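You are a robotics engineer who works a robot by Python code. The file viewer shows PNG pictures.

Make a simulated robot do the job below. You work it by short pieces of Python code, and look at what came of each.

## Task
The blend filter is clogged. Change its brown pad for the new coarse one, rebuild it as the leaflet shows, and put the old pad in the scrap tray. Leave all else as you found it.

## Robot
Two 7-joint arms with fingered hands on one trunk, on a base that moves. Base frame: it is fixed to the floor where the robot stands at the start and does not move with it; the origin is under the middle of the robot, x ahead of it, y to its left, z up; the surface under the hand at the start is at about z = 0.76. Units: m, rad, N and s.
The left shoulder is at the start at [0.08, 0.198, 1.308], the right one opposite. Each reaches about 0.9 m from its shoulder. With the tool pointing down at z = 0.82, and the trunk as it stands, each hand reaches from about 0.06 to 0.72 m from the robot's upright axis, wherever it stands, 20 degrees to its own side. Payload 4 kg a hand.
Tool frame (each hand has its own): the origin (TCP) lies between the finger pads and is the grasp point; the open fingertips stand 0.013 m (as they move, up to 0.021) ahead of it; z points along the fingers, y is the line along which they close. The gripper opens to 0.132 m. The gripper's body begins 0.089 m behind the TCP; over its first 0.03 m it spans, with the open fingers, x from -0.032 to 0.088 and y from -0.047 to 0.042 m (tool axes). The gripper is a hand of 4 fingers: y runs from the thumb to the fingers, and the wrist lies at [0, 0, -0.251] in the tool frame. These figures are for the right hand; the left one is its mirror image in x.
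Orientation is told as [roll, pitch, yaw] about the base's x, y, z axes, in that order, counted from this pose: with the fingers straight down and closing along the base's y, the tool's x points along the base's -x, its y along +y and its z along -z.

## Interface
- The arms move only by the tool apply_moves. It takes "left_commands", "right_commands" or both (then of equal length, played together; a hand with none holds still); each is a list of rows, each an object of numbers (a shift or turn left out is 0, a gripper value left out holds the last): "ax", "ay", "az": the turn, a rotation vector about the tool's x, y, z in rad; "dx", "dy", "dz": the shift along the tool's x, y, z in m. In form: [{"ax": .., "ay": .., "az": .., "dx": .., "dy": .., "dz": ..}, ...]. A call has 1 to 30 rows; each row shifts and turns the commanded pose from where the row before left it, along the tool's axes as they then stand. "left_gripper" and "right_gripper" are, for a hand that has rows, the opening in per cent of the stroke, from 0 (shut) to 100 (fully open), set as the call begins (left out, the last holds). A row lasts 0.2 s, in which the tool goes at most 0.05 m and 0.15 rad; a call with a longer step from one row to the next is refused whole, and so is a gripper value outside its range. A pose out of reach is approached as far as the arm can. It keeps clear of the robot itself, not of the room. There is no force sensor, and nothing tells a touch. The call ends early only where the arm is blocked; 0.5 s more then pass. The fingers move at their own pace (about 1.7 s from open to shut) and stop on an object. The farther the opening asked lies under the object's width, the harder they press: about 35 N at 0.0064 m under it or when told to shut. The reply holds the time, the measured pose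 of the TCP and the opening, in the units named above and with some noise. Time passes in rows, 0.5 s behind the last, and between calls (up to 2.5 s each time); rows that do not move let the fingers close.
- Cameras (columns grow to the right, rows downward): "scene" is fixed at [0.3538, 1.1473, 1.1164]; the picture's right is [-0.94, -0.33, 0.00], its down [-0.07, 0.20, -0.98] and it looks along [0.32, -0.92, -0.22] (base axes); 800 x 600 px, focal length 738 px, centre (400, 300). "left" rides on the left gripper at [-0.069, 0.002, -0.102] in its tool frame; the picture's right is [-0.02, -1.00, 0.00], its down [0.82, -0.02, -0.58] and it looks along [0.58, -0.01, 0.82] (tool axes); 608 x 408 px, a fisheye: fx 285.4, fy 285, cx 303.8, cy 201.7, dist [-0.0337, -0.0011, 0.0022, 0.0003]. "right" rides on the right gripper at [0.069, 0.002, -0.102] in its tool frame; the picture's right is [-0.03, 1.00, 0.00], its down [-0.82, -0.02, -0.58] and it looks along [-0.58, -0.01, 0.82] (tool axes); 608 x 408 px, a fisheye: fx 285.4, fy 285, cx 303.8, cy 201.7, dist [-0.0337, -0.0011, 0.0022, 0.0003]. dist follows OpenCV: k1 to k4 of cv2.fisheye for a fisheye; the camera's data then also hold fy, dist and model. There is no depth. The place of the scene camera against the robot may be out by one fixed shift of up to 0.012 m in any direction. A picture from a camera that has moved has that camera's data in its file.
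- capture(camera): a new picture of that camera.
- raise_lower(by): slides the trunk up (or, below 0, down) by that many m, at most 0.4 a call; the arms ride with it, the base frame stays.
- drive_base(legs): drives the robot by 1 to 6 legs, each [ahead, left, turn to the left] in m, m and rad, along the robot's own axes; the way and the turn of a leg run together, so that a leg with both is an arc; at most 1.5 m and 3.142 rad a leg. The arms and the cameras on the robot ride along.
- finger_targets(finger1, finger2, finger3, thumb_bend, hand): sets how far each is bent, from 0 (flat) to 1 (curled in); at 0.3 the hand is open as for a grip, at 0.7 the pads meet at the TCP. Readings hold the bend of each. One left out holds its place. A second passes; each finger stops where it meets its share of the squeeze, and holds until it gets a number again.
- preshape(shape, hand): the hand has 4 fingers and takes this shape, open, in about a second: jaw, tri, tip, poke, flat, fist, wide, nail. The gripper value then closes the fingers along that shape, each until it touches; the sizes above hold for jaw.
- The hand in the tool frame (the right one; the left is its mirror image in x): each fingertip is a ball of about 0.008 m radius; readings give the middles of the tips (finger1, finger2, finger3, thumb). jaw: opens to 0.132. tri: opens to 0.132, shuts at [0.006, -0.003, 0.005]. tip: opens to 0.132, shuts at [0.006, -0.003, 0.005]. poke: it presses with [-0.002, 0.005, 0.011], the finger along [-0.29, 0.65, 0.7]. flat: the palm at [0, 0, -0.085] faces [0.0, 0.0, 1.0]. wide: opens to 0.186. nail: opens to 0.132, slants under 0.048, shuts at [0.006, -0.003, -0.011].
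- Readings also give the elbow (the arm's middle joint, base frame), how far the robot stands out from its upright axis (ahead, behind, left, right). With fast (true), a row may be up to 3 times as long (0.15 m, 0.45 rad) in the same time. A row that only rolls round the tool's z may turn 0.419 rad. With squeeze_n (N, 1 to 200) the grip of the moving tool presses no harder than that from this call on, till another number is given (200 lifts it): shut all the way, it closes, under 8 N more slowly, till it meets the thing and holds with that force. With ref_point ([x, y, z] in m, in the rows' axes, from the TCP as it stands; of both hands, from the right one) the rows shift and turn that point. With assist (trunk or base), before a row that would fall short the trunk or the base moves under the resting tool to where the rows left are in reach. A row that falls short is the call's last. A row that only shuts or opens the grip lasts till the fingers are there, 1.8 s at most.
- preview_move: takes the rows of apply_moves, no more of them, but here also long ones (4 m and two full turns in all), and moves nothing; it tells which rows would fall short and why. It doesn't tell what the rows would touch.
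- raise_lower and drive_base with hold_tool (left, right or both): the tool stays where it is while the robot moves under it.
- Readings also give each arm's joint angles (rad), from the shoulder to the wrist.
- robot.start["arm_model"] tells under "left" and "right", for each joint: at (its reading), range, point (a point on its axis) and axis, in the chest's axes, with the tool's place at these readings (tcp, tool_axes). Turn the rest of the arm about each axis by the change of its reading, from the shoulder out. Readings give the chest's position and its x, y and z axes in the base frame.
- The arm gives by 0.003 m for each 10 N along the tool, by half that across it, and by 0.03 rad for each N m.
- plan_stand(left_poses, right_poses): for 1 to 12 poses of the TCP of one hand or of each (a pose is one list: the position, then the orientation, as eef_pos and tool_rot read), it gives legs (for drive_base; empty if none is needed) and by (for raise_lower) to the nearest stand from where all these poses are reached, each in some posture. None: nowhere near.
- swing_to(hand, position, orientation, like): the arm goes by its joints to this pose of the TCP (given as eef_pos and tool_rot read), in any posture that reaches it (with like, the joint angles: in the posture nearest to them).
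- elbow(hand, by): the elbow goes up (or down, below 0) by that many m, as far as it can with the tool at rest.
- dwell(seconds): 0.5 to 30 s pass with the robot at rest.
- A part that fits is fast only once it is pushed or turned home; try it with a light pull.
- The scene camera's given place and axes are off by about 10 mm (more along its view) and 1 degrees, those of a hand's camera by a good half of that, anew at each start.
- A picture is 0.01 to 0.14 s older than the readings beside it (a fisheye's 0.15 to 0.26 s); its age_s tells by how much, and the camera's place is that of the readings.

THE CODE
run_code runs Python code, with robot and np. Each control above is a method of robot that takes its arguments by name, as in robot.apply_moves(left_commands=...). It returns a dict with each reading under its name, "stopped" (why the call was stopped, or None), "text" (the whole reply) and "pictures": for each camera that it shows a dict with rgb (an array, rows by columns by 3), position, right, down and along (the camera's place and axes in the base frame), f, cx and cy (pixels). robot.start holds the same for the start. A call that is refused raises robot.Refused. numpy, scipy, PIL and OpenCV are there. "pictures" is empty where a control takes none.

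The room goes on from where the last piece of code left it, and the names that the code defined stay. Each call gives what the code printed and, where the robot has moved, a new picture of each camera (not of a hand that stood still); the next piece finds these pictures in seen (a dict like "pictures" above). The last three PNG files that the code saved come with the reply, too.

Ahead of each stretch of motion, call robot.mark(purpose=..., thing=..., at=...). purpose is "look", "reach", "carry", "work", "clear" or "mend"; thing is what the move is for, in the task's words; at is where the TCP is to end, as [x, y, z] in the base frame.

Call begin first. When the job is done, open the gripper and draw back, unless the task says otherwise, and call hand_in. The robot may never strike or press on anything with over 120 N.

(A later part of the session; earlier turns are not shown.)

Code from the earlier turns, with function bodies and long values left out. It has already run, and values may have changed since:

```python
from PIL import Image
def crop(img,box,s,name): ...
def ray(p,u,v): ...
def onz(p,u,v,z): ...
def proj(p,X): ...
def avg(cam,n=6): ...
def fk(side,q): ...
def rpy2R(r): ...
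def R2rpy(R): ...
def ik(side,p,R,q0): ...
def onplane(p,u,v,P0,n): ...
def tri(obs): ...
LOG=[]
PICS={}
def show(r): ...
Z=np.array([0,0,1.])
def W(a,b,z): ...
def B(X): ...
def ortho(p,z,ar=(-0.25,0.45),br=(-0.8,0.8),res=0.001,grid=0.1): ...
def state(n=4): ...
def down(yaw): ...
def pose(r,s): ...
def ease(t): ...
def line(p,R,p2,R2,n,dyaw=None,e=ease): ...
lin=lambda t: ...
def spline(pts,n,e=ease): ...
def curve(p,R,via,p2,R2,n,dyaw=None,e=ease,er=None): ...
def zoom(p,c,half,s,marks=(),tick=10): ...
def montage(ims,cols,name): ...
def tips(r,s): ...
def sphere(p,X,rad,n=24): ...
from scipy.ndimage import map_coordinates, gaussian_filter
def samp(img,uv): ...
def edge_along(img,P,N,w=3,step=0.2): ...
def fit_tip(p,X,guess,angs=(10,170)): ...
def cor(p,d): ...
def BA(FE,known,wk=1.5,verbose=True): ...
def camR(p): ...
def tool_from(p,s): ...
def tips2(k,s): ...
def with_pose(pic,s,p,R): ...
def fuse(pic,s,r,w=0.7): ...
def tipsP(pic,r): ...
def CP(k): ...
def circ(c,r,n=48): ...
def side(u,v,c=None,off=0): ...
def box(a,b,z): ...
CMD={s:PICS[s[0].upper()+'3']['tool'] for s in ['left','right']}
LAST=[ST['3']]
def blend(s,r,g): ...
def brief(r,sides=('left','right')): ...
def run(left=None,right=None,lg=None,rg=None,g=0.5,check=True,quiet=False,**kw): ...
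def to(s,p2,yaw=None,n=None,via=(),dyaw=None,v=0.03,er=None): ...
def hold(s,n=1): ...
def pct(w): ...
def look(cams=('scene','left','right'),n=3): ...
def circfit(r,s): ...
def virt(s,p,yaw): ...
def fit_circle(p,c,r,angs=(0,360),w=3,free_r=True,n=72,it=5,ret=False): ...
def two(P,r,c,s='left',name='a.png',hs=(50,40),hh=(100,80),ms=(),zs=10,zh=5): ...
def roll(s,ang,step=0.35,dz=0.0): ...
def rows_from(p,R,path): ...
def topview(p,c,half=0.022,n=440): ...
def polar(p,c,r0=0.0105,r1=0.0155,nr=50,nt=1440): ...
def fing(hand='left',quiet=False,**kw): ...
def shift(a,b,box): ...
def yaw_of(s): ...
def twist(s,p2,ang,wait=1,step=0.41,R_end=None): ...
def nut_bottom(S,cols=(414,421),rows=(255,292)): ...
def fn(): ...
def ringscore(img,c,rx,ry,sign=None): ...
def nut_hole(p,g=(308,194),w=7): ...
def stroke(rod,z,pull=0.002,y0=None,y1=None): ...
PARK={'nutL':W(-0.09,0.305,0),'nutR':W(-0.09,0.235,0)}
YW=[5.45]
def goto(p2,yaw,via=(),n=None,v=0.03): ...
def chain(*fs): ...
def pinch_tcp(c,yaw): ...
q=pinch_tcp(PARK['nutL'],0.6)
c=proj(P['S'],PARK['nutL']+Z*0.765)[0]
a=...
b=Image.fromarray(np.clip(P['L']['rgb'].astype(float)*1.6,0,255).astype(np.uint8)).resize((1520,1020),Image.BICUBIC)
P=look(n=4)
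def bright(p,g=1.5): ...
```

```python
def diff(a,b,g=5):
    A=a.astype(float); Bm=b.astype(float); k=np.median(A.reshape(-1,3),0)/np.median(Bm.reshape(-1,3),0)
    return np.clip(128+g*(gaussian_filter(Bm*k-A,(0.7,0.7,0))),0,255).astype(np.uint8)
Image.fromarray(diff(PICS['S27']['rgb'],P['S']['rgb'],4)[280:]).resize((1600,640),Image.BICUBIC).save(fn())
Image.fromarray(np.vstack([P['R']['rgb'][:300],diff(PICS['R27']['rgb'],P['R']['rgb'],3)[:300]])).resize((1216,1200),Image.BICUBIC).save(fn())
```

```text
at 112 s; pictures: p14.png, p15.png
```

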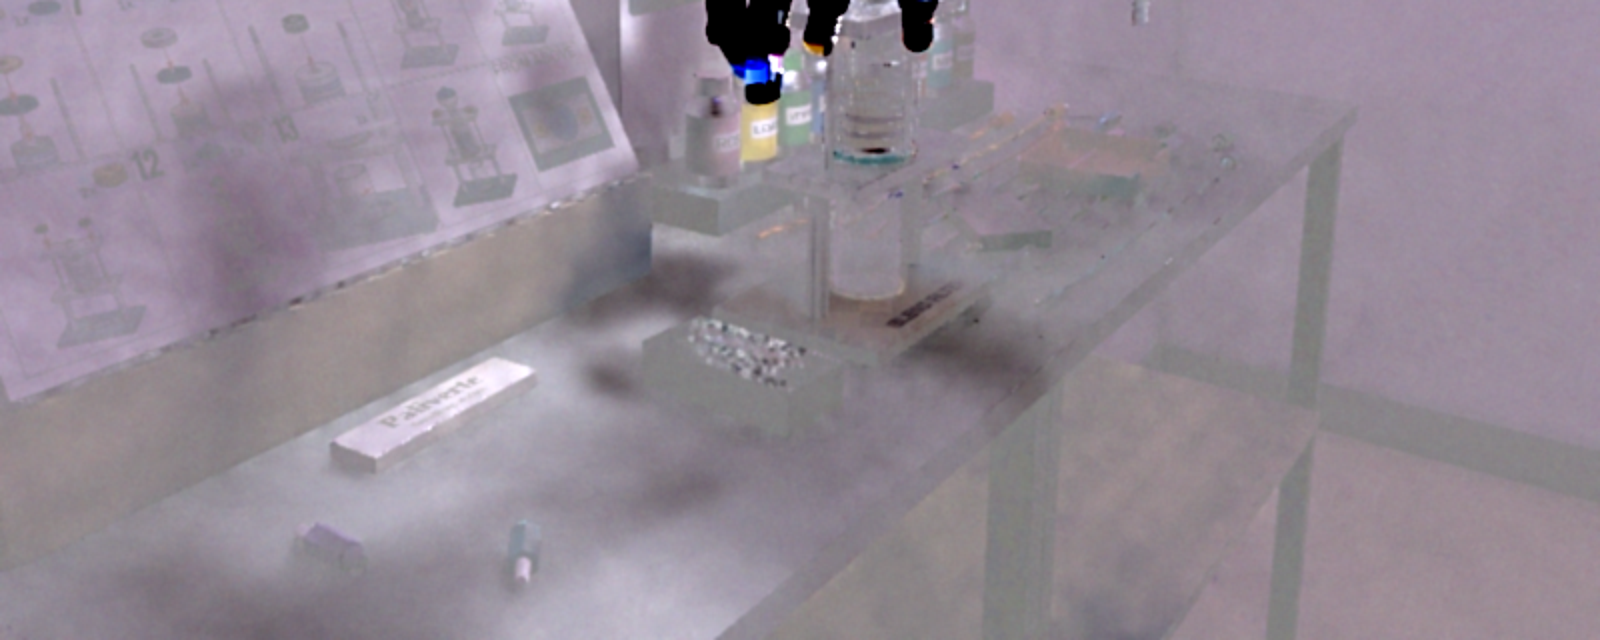

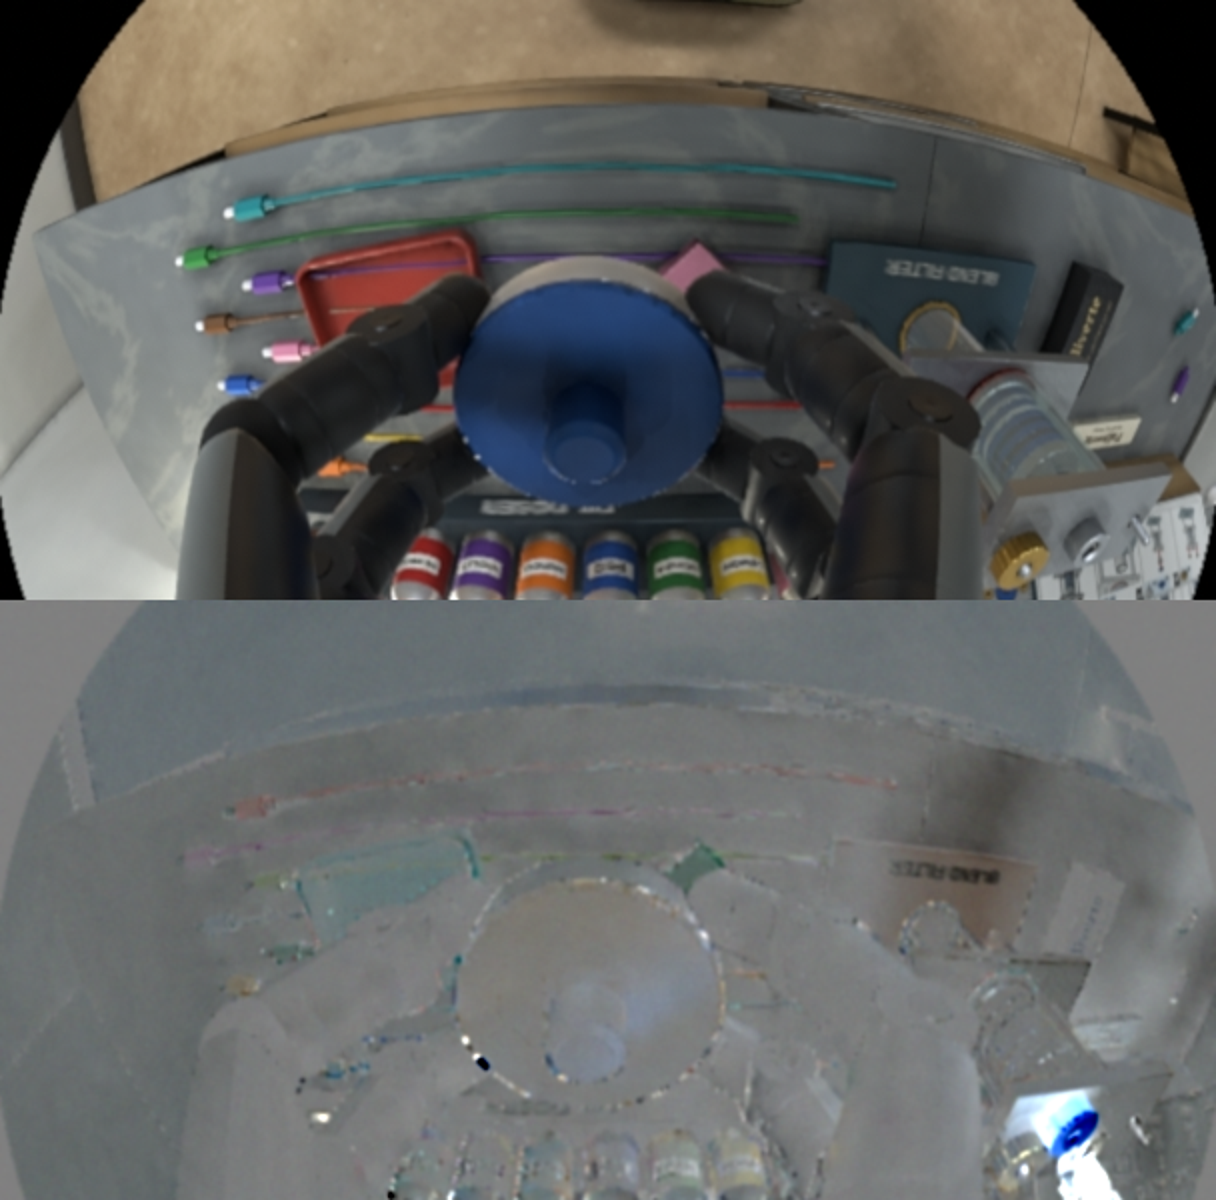

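```python
P=look(n=8)
def enh(im): return np.clip((im.astype(float)-40)*1.7,0,255).astype(np.uint8)
A=[enh(ortho(p,0.006,ar=(-1.5,0.1),br=(-1.2,1.4),res=0.003,grid=0.2)) for p in [P['L'],CP('L31'),P['R'],CP('L2')]]
Image.fromarray(np.vstack([np.hstack(A[:2]),np.hstack(A[2:])])).save(fn())
```

```text
look 33
at 112 s; pictures: p16.png
```

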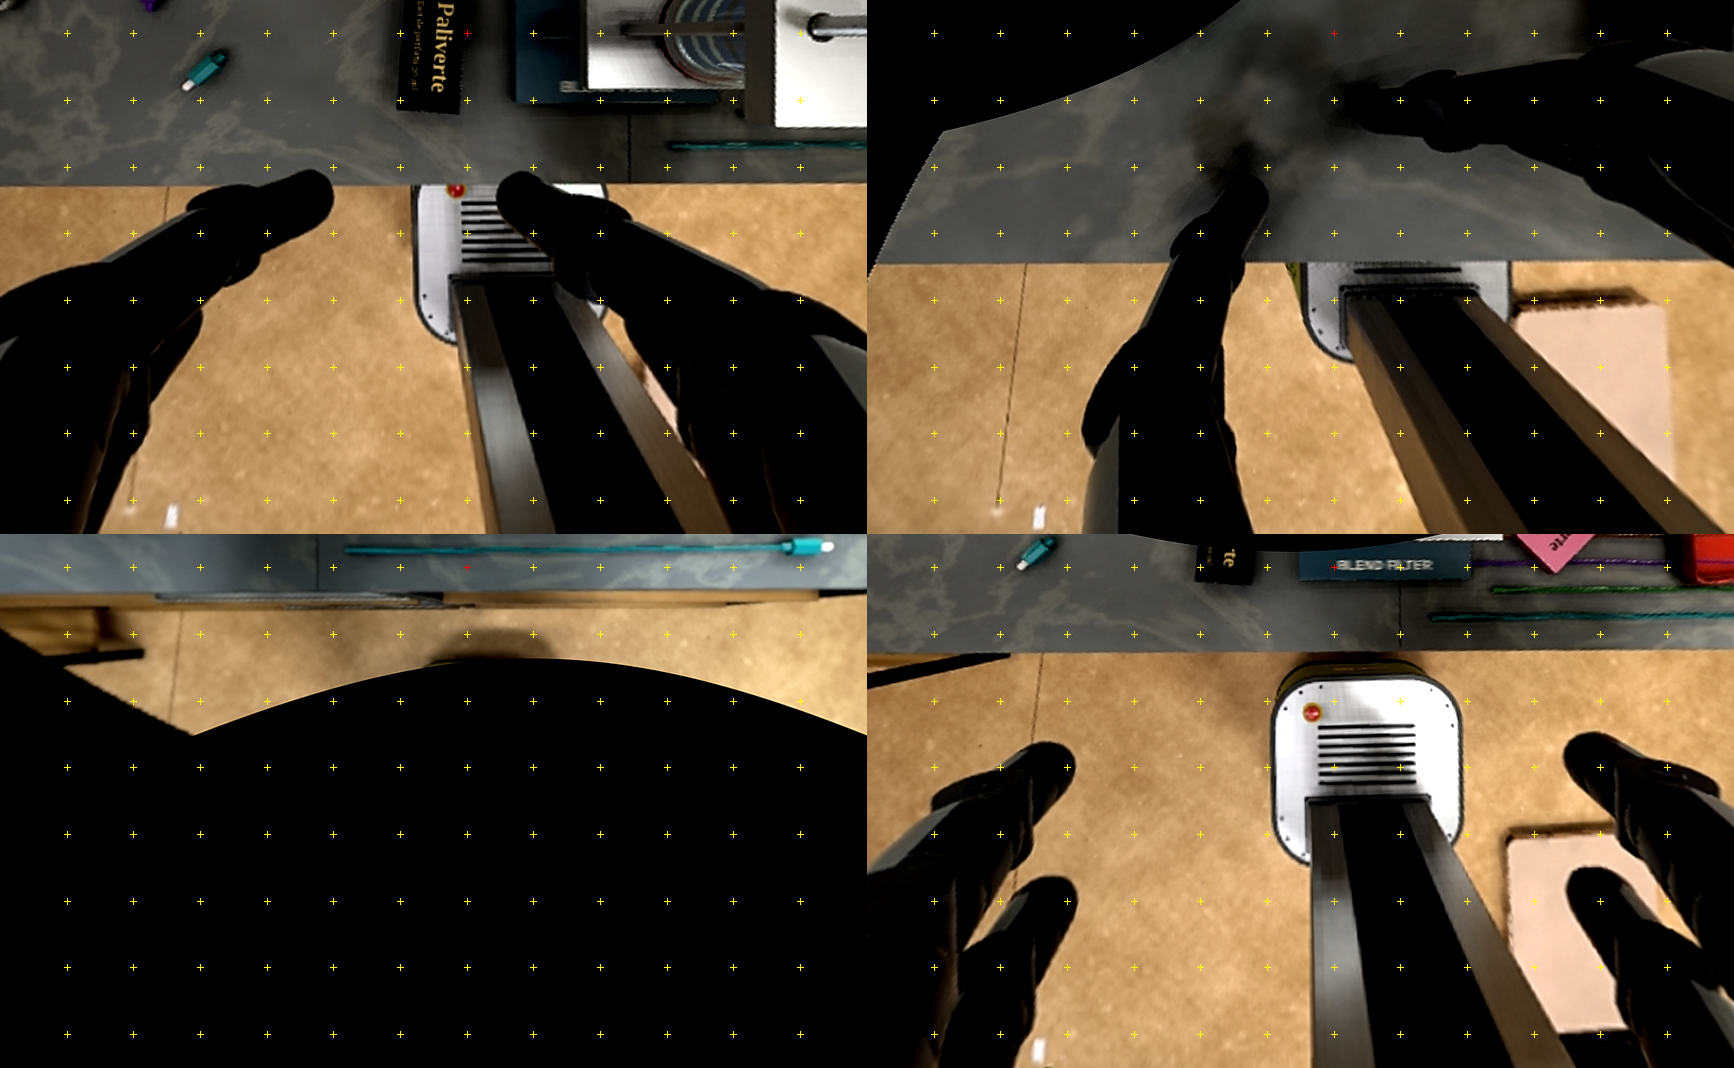

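```python
robot.mark(purpose='look',thing='lost brass nut',at=W(-0.21,0.36,0.88).tolist())
r=run(left=goto(W(-0.21,0.36,0.88),0.5,via=[W(-0.12,0.29,0.93)]))
P=look(('scene','left'),n=6)
Image.fromarray(P['L']['rgb']).resize((1520,1020),Image.BICUBIC).save(fn())
```

```text
t 114.0 stopped None
left B [-0.2112  0.3605  0.88  ] err [-0.0012  0.0005  0.    ] tilt [-0.003  0.   ] yaw 0.505 roterr [-0.003 -0.001  0.005] w 0.0474 j [0.808, -0.614, 1.023, 1.304, 2.417, 2.119, -2.623]
   tips [[-0.0181, 0.0311, 0.0049], [0.0176, 0.0692, 0.0065], [0.0183, -0.0705, 0.006], [-0.0184, -0.0305, 0.0053]] [0.56, 0.33, 0.33, 0.56]
look 34
at 114 s; pictures: scene, left, p17.png
```

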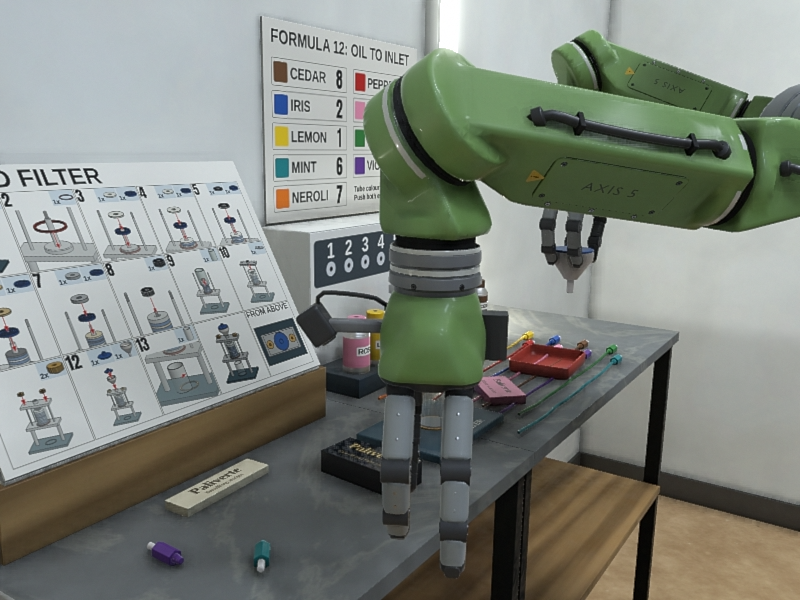

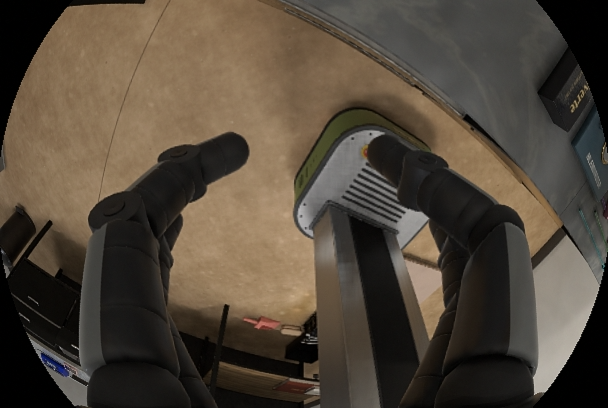

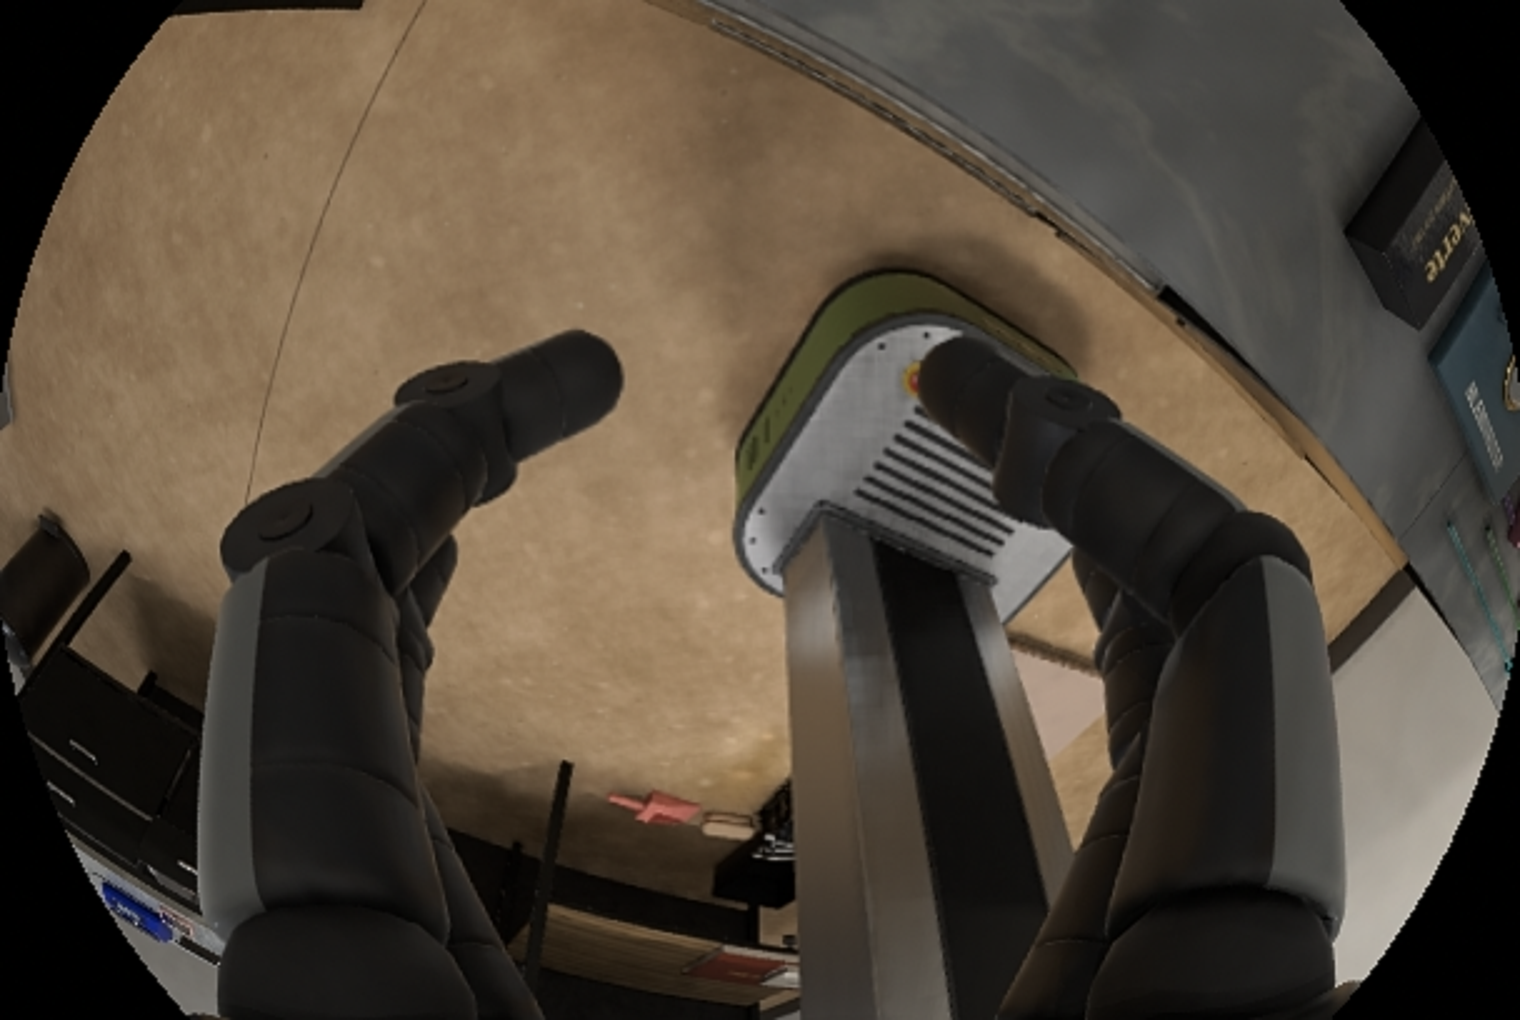

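```python
robot.mark(purpose='look',thing='lost brass nut',at=W(-0.20,0.36,0.90).tolist())
r=run(left=goto(W(-0.20,0.36,0.90),3.0))
P=look(('scene','left'),n=6)
Image.fromarray(P['L']['rgb']).resize((1824,1224),Image.BICUBIC).rotate(180).save(fn())
```

```text
t 118.1 stopped None
left B [-0.2007  0.3591  0.902 ] err [-0.0007 -0.0009  0.002 ] tilt [0.005 0.002] yaw 3.003 roterr [-0.005  0.     0.003] w 0.0474 j [0.777, -0.433, 0.738, 1.557, 2.257, 2.37, -0.255]
   tips [[-0.0181, 0.0311, 0.0049], [0.0176, 0.0692, 0.0065], [0.0183, -0.0705, 0.006], [-0.0184, -0.0305, 0.0053]] [0.56, 0.33, 0.33, 0.56]
look 35
at 118 s; pictures: scene, left, p18.png
```

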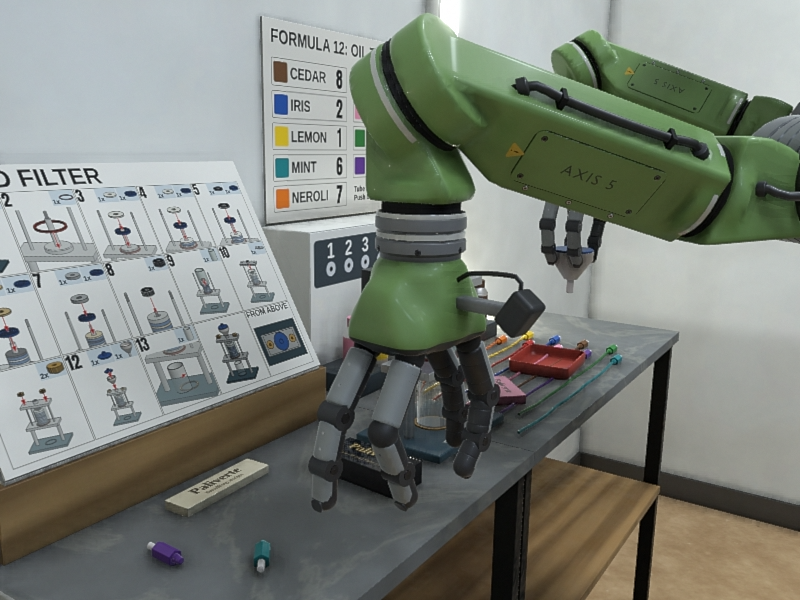

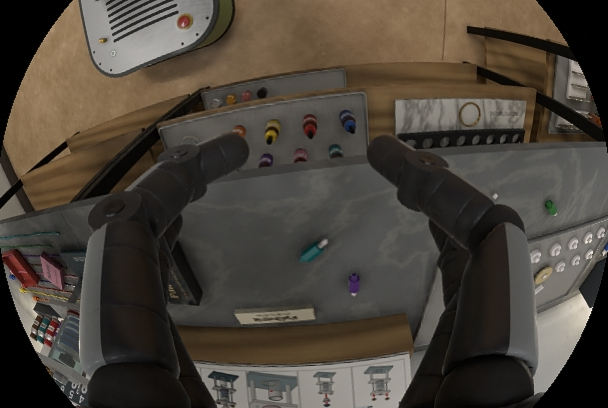

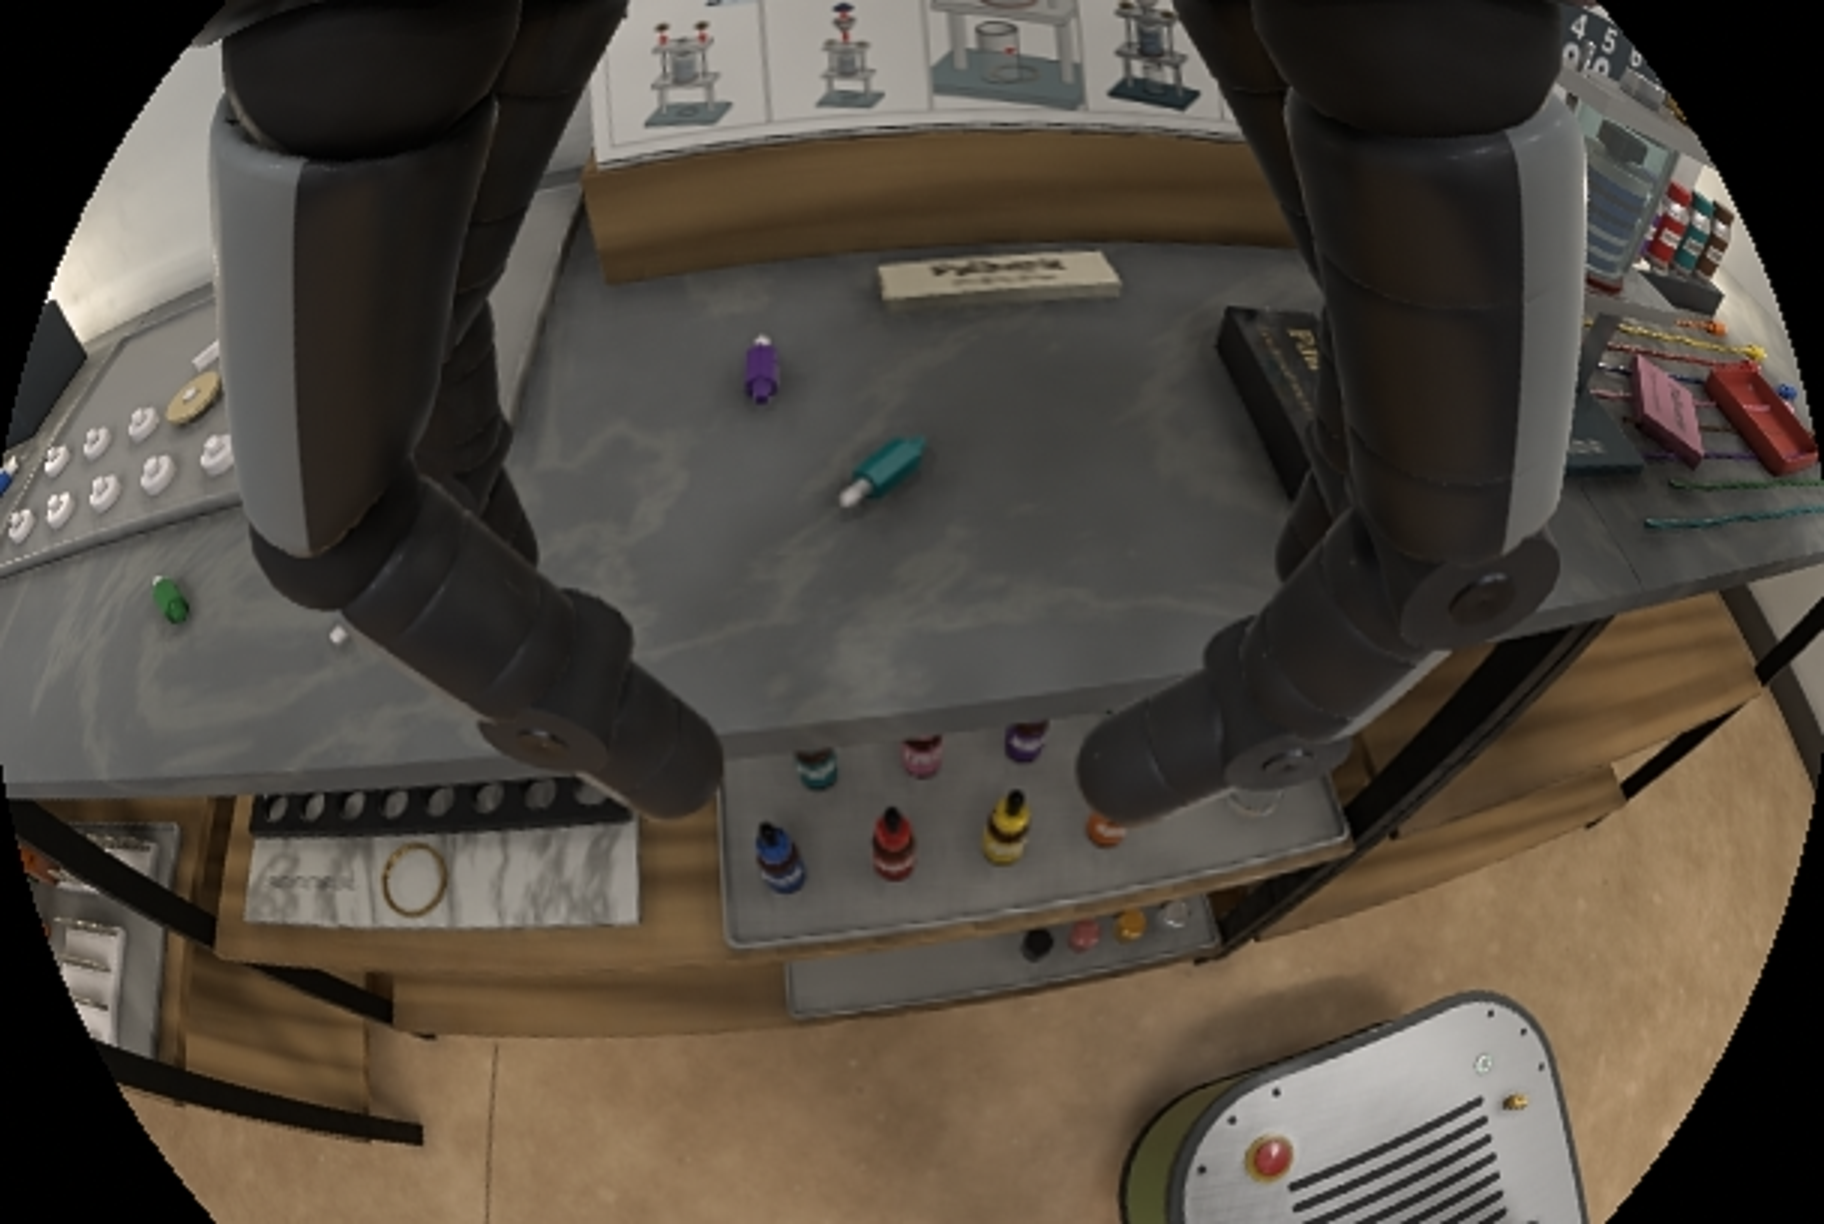

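```python
L=P['L']
montage([zoom(L,(112,45),22,12,tick=5),zoom(CP('L2'),(378,118),22,12,tick=5),zoom(L,(184,22),22,12,tick=5),zoom(CP('L2'),(304,114),22,12,tick=5)],4,fn())
RX=np.array([0.0966,0.3459,0]); RH=-0.237
def RB(X):
    X=np.array(X)-RX; return np.array([X[0]*np.cos(RH)+X[1]*np.sin(RH),-X[0]*np.sin(RH)+X[1]*np.cos(RH),X[2]])
def RW(x,y,z): return RX+np.array([x*np.cos(RH)-y*np.sin(RH),x*np.sin(RH)+y*np.cos(RH),z])
for nm,o in dict(green=[(L,113.3,53.3),(CP('L1'),386.5,127.3),(CP('L2'),377.5,117.5)],red=[(L,184,22),(CP('L1'),303.3,125),(CP('L2'),304,114.5),(CP('L32'),338.5,144.5)]).items():
    Xd,e=tri(o); print(nm,RB(Xd).round(3),e)
```

```text
green [ 0.156 -0.116  0.271] [array([-0.1,  0.1]), array([-1.4, -0.1]), array([1.2, 0.1])]
red [0.153 0.128 0.266] [array([-0.1,  0. ]), array([-0.1, -0.4]), array([-0.1,  0.7]), array([ 0.2, -0.4])]
at 118 s; pictures: none, as the robot has not moved
```

View /workdir/runs/start0/p19.png

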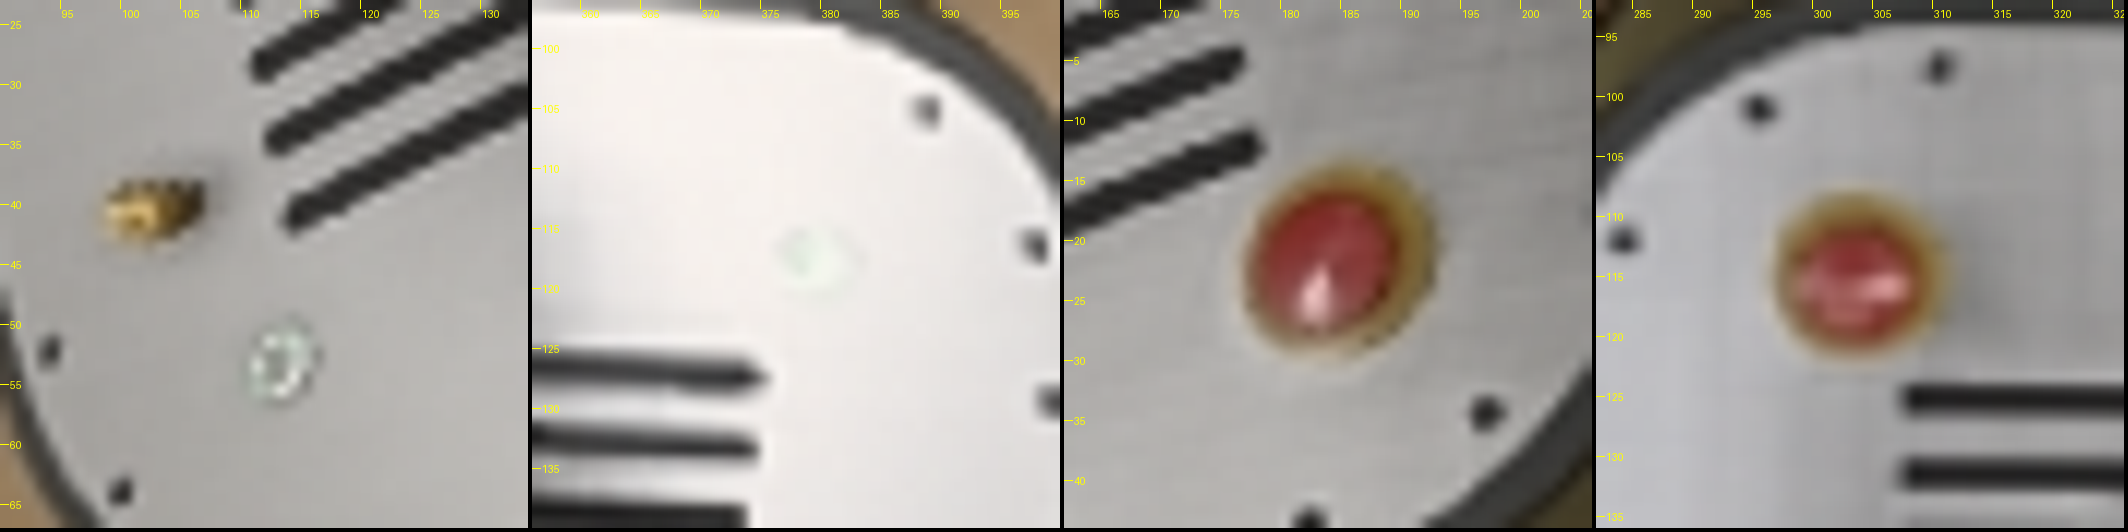

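```python
for nm,o in dict(ventR=[(L,113.5,41.3),(CP('L2'),375.3,127.3)],ventL=[(L,178.3,12),(CP('L2'),307.3,125)],screw1=[(L,93.9,52.4),(CP('L2'),398.8,129.5)],screw2=[(L,99.9,64),(CP('L2'),397.9,116.4)],screw3=[(L,197.1,34.4),(CP('L2'),295.6,101)]).items():
    Xd,e=tri(o); print(nm,RB(Xd).round(3),e)
for z in [0.26,0.27,0.28]: print(z,RB(onz(L,102.5,40.5,z)).round(3))
p,R=CMD['left']
for z in [0.45,0.33,0.30,0.285,0.275]:
  for yaw in [0.0,1.57]:
    rows=rows_from(p,R,[(RW(0.11,-0.135,z),down(RH+yaw))])
    t=robot.preview_move(left_commands=rows)['text']; print(z,yaw,t.split('\n')[0])
```

```text
ventR [ 0.118 -0.11   0.263] [array([-0.1, -0.1]), array([-0.1, -0.2])]
ventL [0.118 0.117 0.262] [array([-0.1, -0.1]), array([-0. , -0.1])]
screw1 [ 0.119 -0.192  0.271] [array([-0.3, -0.2]), array([-0.1, -0.4])]
screw2 [ 0.165 -0.183  0.266] [array([-0.3, -0.2]), array([-0.1, -0.4])]
screw3 [0.2   0.154 0.26 ] [array([0.1, 0.1]), array([0. , 0.1])]
0.26 [ 0.097 -0.153  0.26 ]
0.27 [ 0.099 -0.145  0.27 ]
0.28 [ 0.101 -0.138  0.28 ]
0.45 0.0 left hand would fall short: row 1 (row 1: the arm would meet the robot's body; short by 0.538 m and 2.147 rad; the last pose is in reach with the trunk moved by -0.2 m; with assist the robot looks for a place from which the rows are in reach)
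0.45 1.57 left hand would fall short: row 1 (row 1: the arm would meet the robot's body; short by 0.542 m and 1.03 rad; the last pose is in reach with the trunk moved by -0.2 m; with assist the robot looks for a place from which the rows are in reach)
0.33 0.0 left hand would fall short: row 1 (row 1: the arm would meet the robot's body; short by 0.562 m and 2.042 rad; the last pose is in reach with the trunk moved by -0.35 m; with assist the robot looks for a place from which the rows are in reach)
0.33 1.57 left hand would fall short: row 1 (row 1: the arm would meet the robot's body; short by 0.564 m and 0.96 rad; the last pose is in reach with the trunk moved by -0.35 m; with assist the robot looks for a place from which the rows are in reach)
0.3 0.0 left hand would fall short: row 1 (row 1: joint 3, 5 at its end (1 is at the shoulder); short by 0.38 m and 1.344 rad; the last pose is in reach with the trunk moved by -0.35 m; with assist the robot looks for a place from which the rows are in reach)
0.3 1.57 left hand would fall short: row 1 (row 1: joint 5 at its end (1 is at the shoulder); short by 0.412 m and 0.681 rad; the last pose is in reach with the trunk moved by -0.35 m; with assist the robot looks for a place from which the rows are in reach)
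0.285 0.0 left hand would fall short: row 1 (row 1: joint 3, 5 at its end (1 is at the shoulder); short by 0.396 m and 1.396 rad; the last pose is in reach with the trunk moved by -0.4 m; with assist the robot looks for a place from which the rows are in reach)
0.285 1.57 left hand would fall short: row 1 (row 1: joint 3, 5 at its end (1 is at the shoulder); short by 0.404 m and 0.681 rad; the last pose is in reach with the trunk moved by -0.4 m; with assist the robot looks for a place from which the rows are in reach)
0.275 0.0 left hand would fall short: row 1 (row 1: joint 5 at its end (1 is at the shoulder); short by 0.438 m and 1.501 rad; the last pose is in reach with the trunk moved by -0.4 m; with assist the robot looks for a place from which the rows are in reach)
0.275 1.57 left hand would fall short: row 1 (row 1: joint 3, 5 at its end (1 is at the shoulder); short by 0.408 m and 0.681 rad; the last pose is in reach with the trunk moved by -0.4 m; with assist the robot looks for a place from which the rows are in reach)
at 118 s; pictures: scene
```

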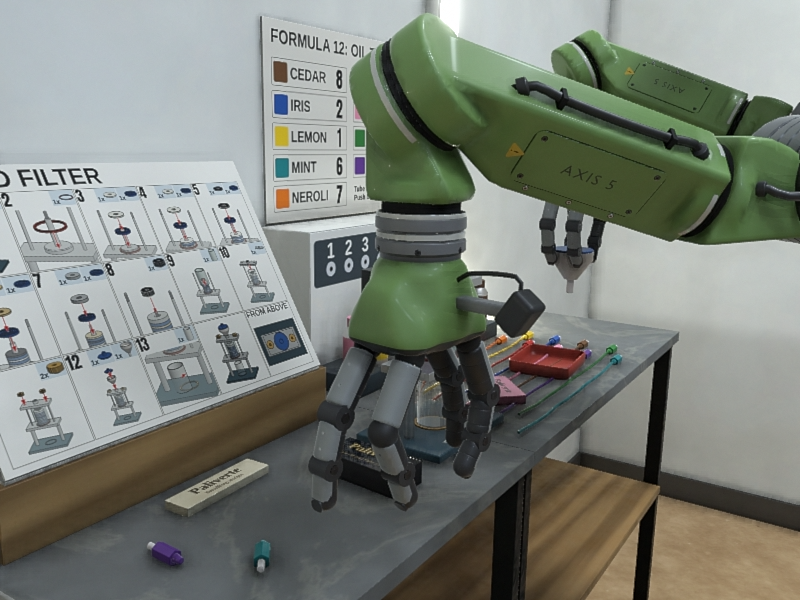

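```python
def prev(left=None,right=None):
    paths={s:p for s,p in [('left',left),('right',right)] if p}; n=max(len(p) for p in paths.values())
    a={s+'_commands':rows_from(*CMD[s],list(paths[s])+[paths[s][-1]]*(n-len(paths[s]))) for s in paths}
    print(robot.preview_move(**a)['text'].split('left fingertips')[0].split('right fingertips')[0].strip())
Rp=to('right',RW(0.19,-0.56,0.95),-0.9,via=[RW(0.33,-0.38,0.97)],n=14)
for end in [RW(0.16,-0.13,0.78),RW(0.19,-0.12,0.80),RW(0.2,-0.1,0.75)]:
    YW[0]=3.0
    Lp=goto(end,0.0,via=[RW(0.35,0.22,0.88),RW(0.29,-0.02,0.85)],n=24)
    prev(Lp,Rp)
YW[0]=3.0
```

```text
every row is in reach
every row is in reach
every row is in reach
at 118 s; pictures: scene
```

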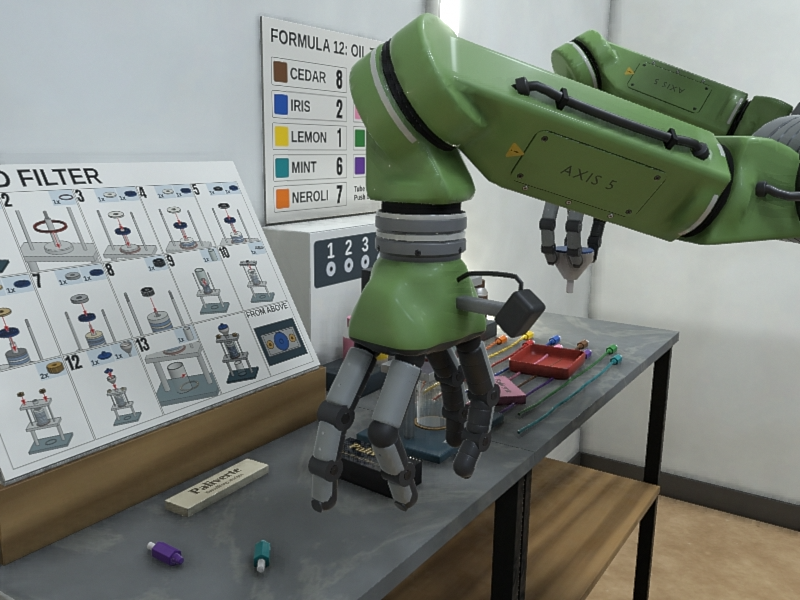

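```python
robot.mark(purpose='mend',thing='brass nut on the base deck',at=RW(0.10,-0.145,0.29).tolist())
Lp=goto(RW(0.16,-0.13,0.79),0.0,via=[RW(0.345,0.22,0.88),RW(0.29,-0.02,0.85)],n=24)
r=run(left=Lp,right=Rp)
print('elbows',RB(r['left_elbow']).round(3),RB(r['right_elbow']).round(3),r['stands out'],r['trunk travel left (down, up)'])
P=look(('left',),n=4)
```

```text
t 124.6 stopped None
left B [-0.3427 -0.1922  0.7873] err [-0.0018 -0.0002 -0.0027] tilt [0.004 0.   ] yaw -0.007 roterr [ 0.004 -0.001 -0.007] w 0.0474 j [-1.351, -0.271, 0.515, 1.297, 2.543, 1.871, -0.843]
   tips [[-0.0181, 0.0311, 0.0049], [0.0176, 0.0692, 0.0065], [0.0183, -0.0705, 0.006], [-0.0184, -0.0305, 0.0053]] [0.56, 0.33, 0.33, 0.56]
right B [-0.2996 -0.6225  0.9486] err [ 0.0014 -0.0013 -0.0014] tilt [-0.002  0.002] yaw -0.899 roterr [0.001 0.003 0.001] w 0.0406 j [1.281, -0.361, 1.066, 1.189, 2.211, 2.426, 0.279]
   tips [[0.0177, 0.0278, 0.005], [-0.0183, 0.0284, 0.0056], [-0.0173, -0.0267, 0.0046], [0.0186, -0.0262, 0.005]] [0.58, 0.58, 0.59, 0.58]
elbows [0.096 0.167 1.085] [ 0.108 -0.274  1.14 ] [0.275, 0.275, 0.311, 0.622] [-0.809, 0.031]
look 36
at 125 s; pictures: scene, right, left
```

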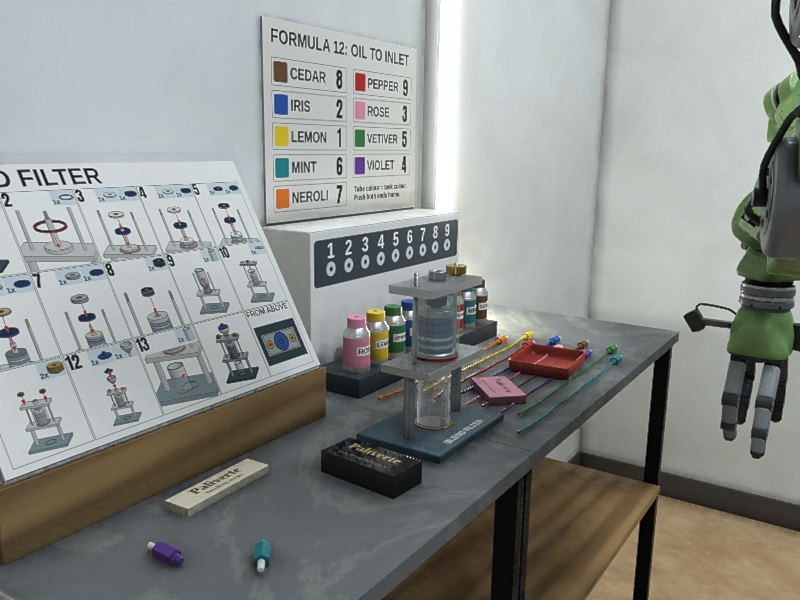

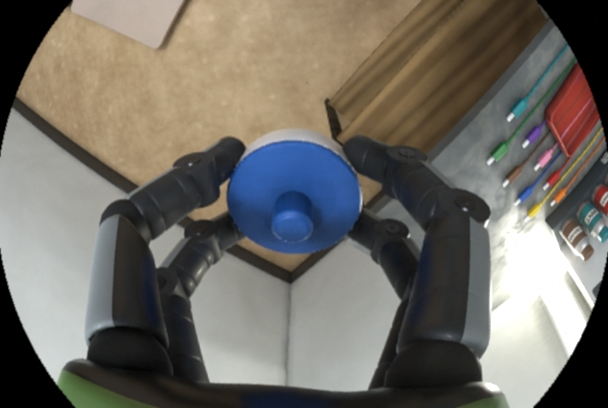

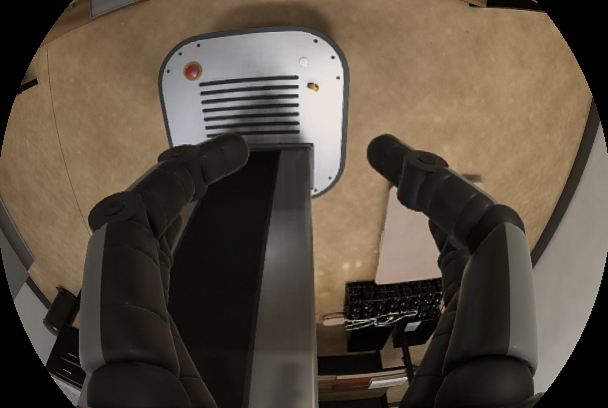

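```python
def resync(r):
    for s in ['left','right']: CMD[s]=pose(r,s)
def trunk(by,**kw):
    r=robot.raise_lower(by=by,**kw); LOG.append(r); LAST[0]=r; resync(r); brief(r); return r
r=trunk(-0.4)
P=look(('left',),n=5)
print(RB(r['left_eef_pos']))
g=proj(P['L'],RW(0.098,-0.148,0.27))[0]; print(g)
zoom(P['L'],g,(50,40),10).save(fn())
```

```text
t 131.2 stopped None
left B [-0.3421 -0.1919  0.3878] err [0. 0. 0.] tilt [0.004 0.   ] yaw -0.007 roterr [0. 0. 0.] w 0.0474 j [-1.353, -0.258, 0.487, 1.312, 2.543, 1.873, -0.843]
   tips [[-0.0181, 0.0311, 0.0049], [0.0176, 0.0692, 0.0065], [0.0183, -0.0705, 0.006], [-0.0184, -0.0305, 0.0053]] [0.56, 0.33, 0.33, 0.56]
right B [-0.3012 -0.6229  0.5494] err [0. 0. 0.] tilt [0.    0.002] yaw -0.899 roterr [0. 0. 0.] w 0.0406 j [1.283, -0.37, 1.082, 1.169, 2.225, 2.407, 0.291]
   tips [[0.0177, 0.0278, 0.005], [-0.0183, 0.0284, 0.0056], [-0.0179, -0.0273, 0.0041], [0.0186, -0.0262, 0.005]] [0.58, 0.58, 0.59, 0.58]
look 37
[ 0.15882435 -0.12983946  0.3878    ]
[327.22626333 177.80943013]
at 131 s; pictures: scene, right, left, p20.png
```

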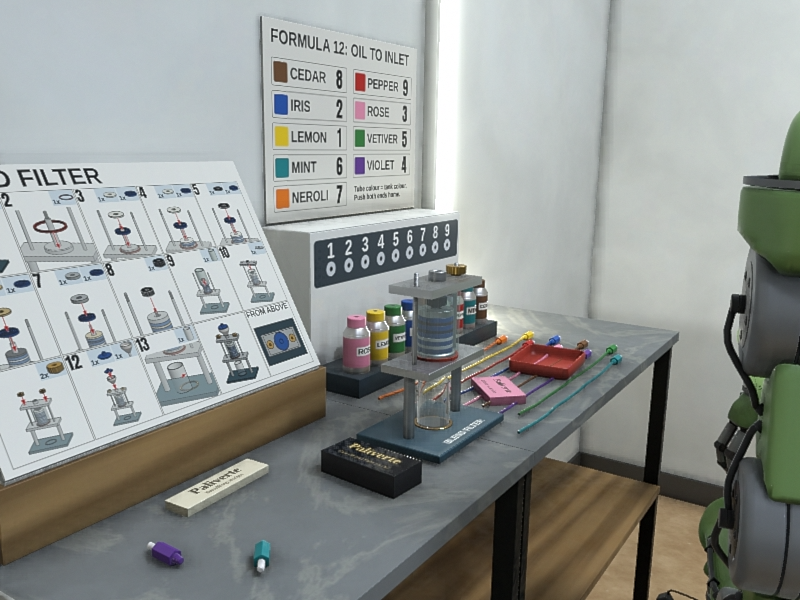

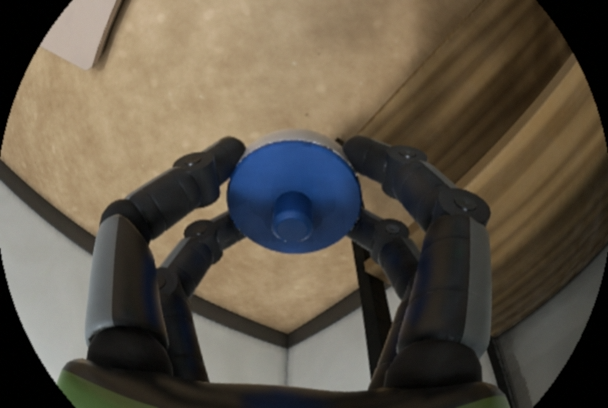

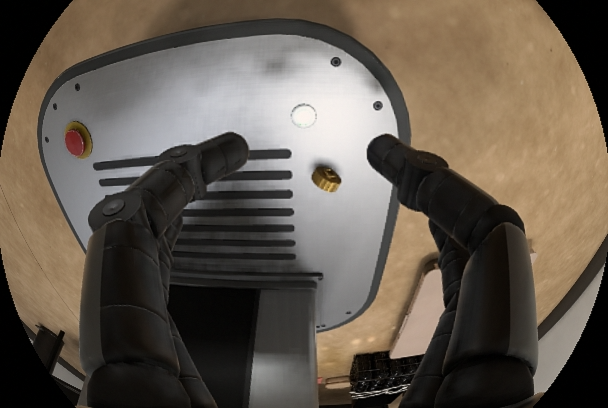

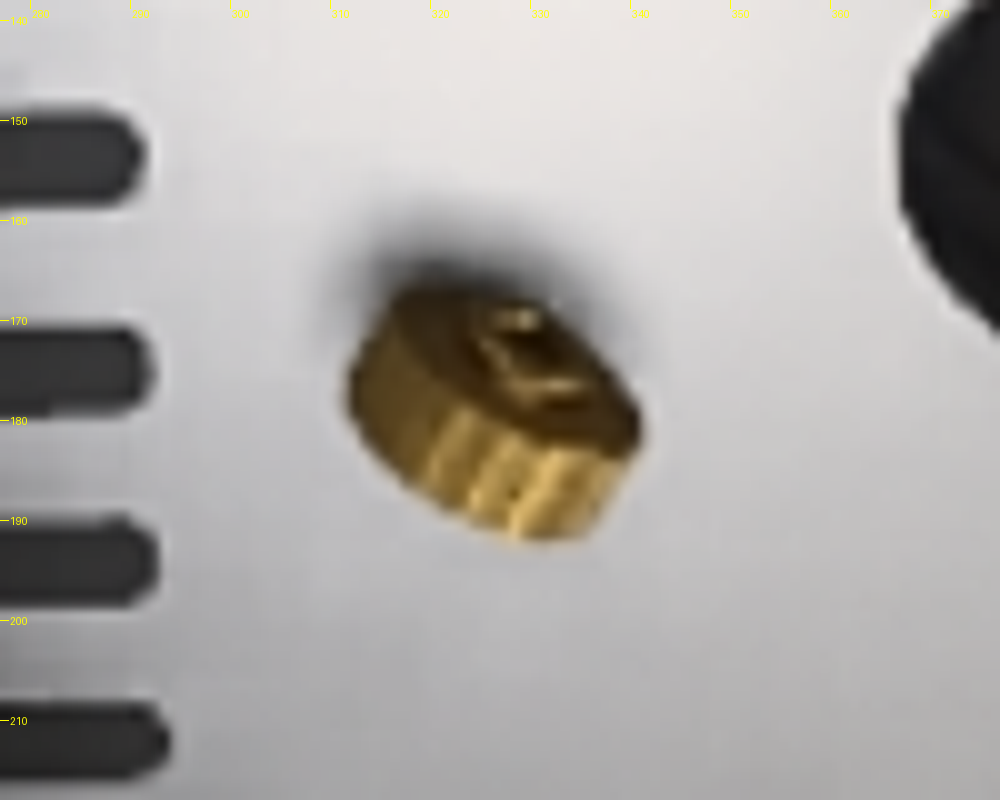

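```python
def brass_mask(im):
    f=im.astype(float); return (f[...,0]-f[...,2])/(f.sum(2)/3+10)
def centroid(p,g,h=22,th=0.35):
    x0,y0=int(g[0])-h,int(g[1])-h; m=brass_mask(p['rgb'][y0:y0+2*h,x0:x0+2*h])>th
    yy,xx=np.nonzero(m); return np.array([xx.mean()+x0+0.5,yy.mean()+y0+0.5]),m.sum()
obs=[]
for k,g,h in [('L35',(102.5,40.5),7),('L36',(313,87),9),('L37',(327,179),20)]:
    c,n=centroid(CP(k),g,h); print(k,c,n); obs.append((CP(k),*c))
Xn,e=tri(obs); print(RB(Xn).round(4),e)
for nm,o in dict(vent=[(CP('L37'),291.5,153.5),(CP('L36'),298.5,77),(CP('L35'),113.5,41.3)],screw=[(CP('L37'),378,105.5),(CP('L36'),334.5,56),(CP('L35'),99.9,64)]).items():
    Xd,e=tri(o); print(nm,RB(Xd).round(4),e)
def nutmodel(c,ax):
    ax=np.array(ax)/np.linalg.norm(ax); e1=np.cross(ax,[0.01,0.02,1] if abs(ax[2])<0.9 else [1,0,0]); e1/=np.linalg.norm(e1); e2=np.cross(ax,e1)
    t=np.linspace(0,2*np.pi,40)[:,None]; D=np.cos(t)*e1+np.sin(t)*e2
    return [c-0.0045*ax+0.0132*D,c+0.0045*ax+0.0132*D,c+0.0075*ax+0.0065*D]
ims=[]
for ph in [-24,-32]:
    ax=np.array([np.cos(RH+np.radians(ph)),np.sin(RH+np.radians(ph)),0])
    ims.append(zoom(P['L'],(327,179),24,10,[proj(P['L'],m) for m in nutmodel(Xn,ax)]))
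montage(ims,2,fn())
```

```text
L35 [103.15384615  40.61538462] 26
L36 [313.20689655  86.75862069] 58
L37 [326.28192534 179.2956778 ] 509
[ 0.0958 -0.1472  0.2665] [array([-0.6, -1. ]), array([-0.2, -1.3]), array([-0.3, -1.3])]
vent [ 0.1152 -0.1165  0.2546] [array([-0.6, -0.5]), array([ 0.2, -0.7]), array([-0.3, -0.5])]
screw [ 0.1619 -0.1929  0.2537] [array([ 1.8, -2.4]), array([-0.8, -0.2]), array([-0.3, -0.7])]
at 131 s; pictures: p21.png
```

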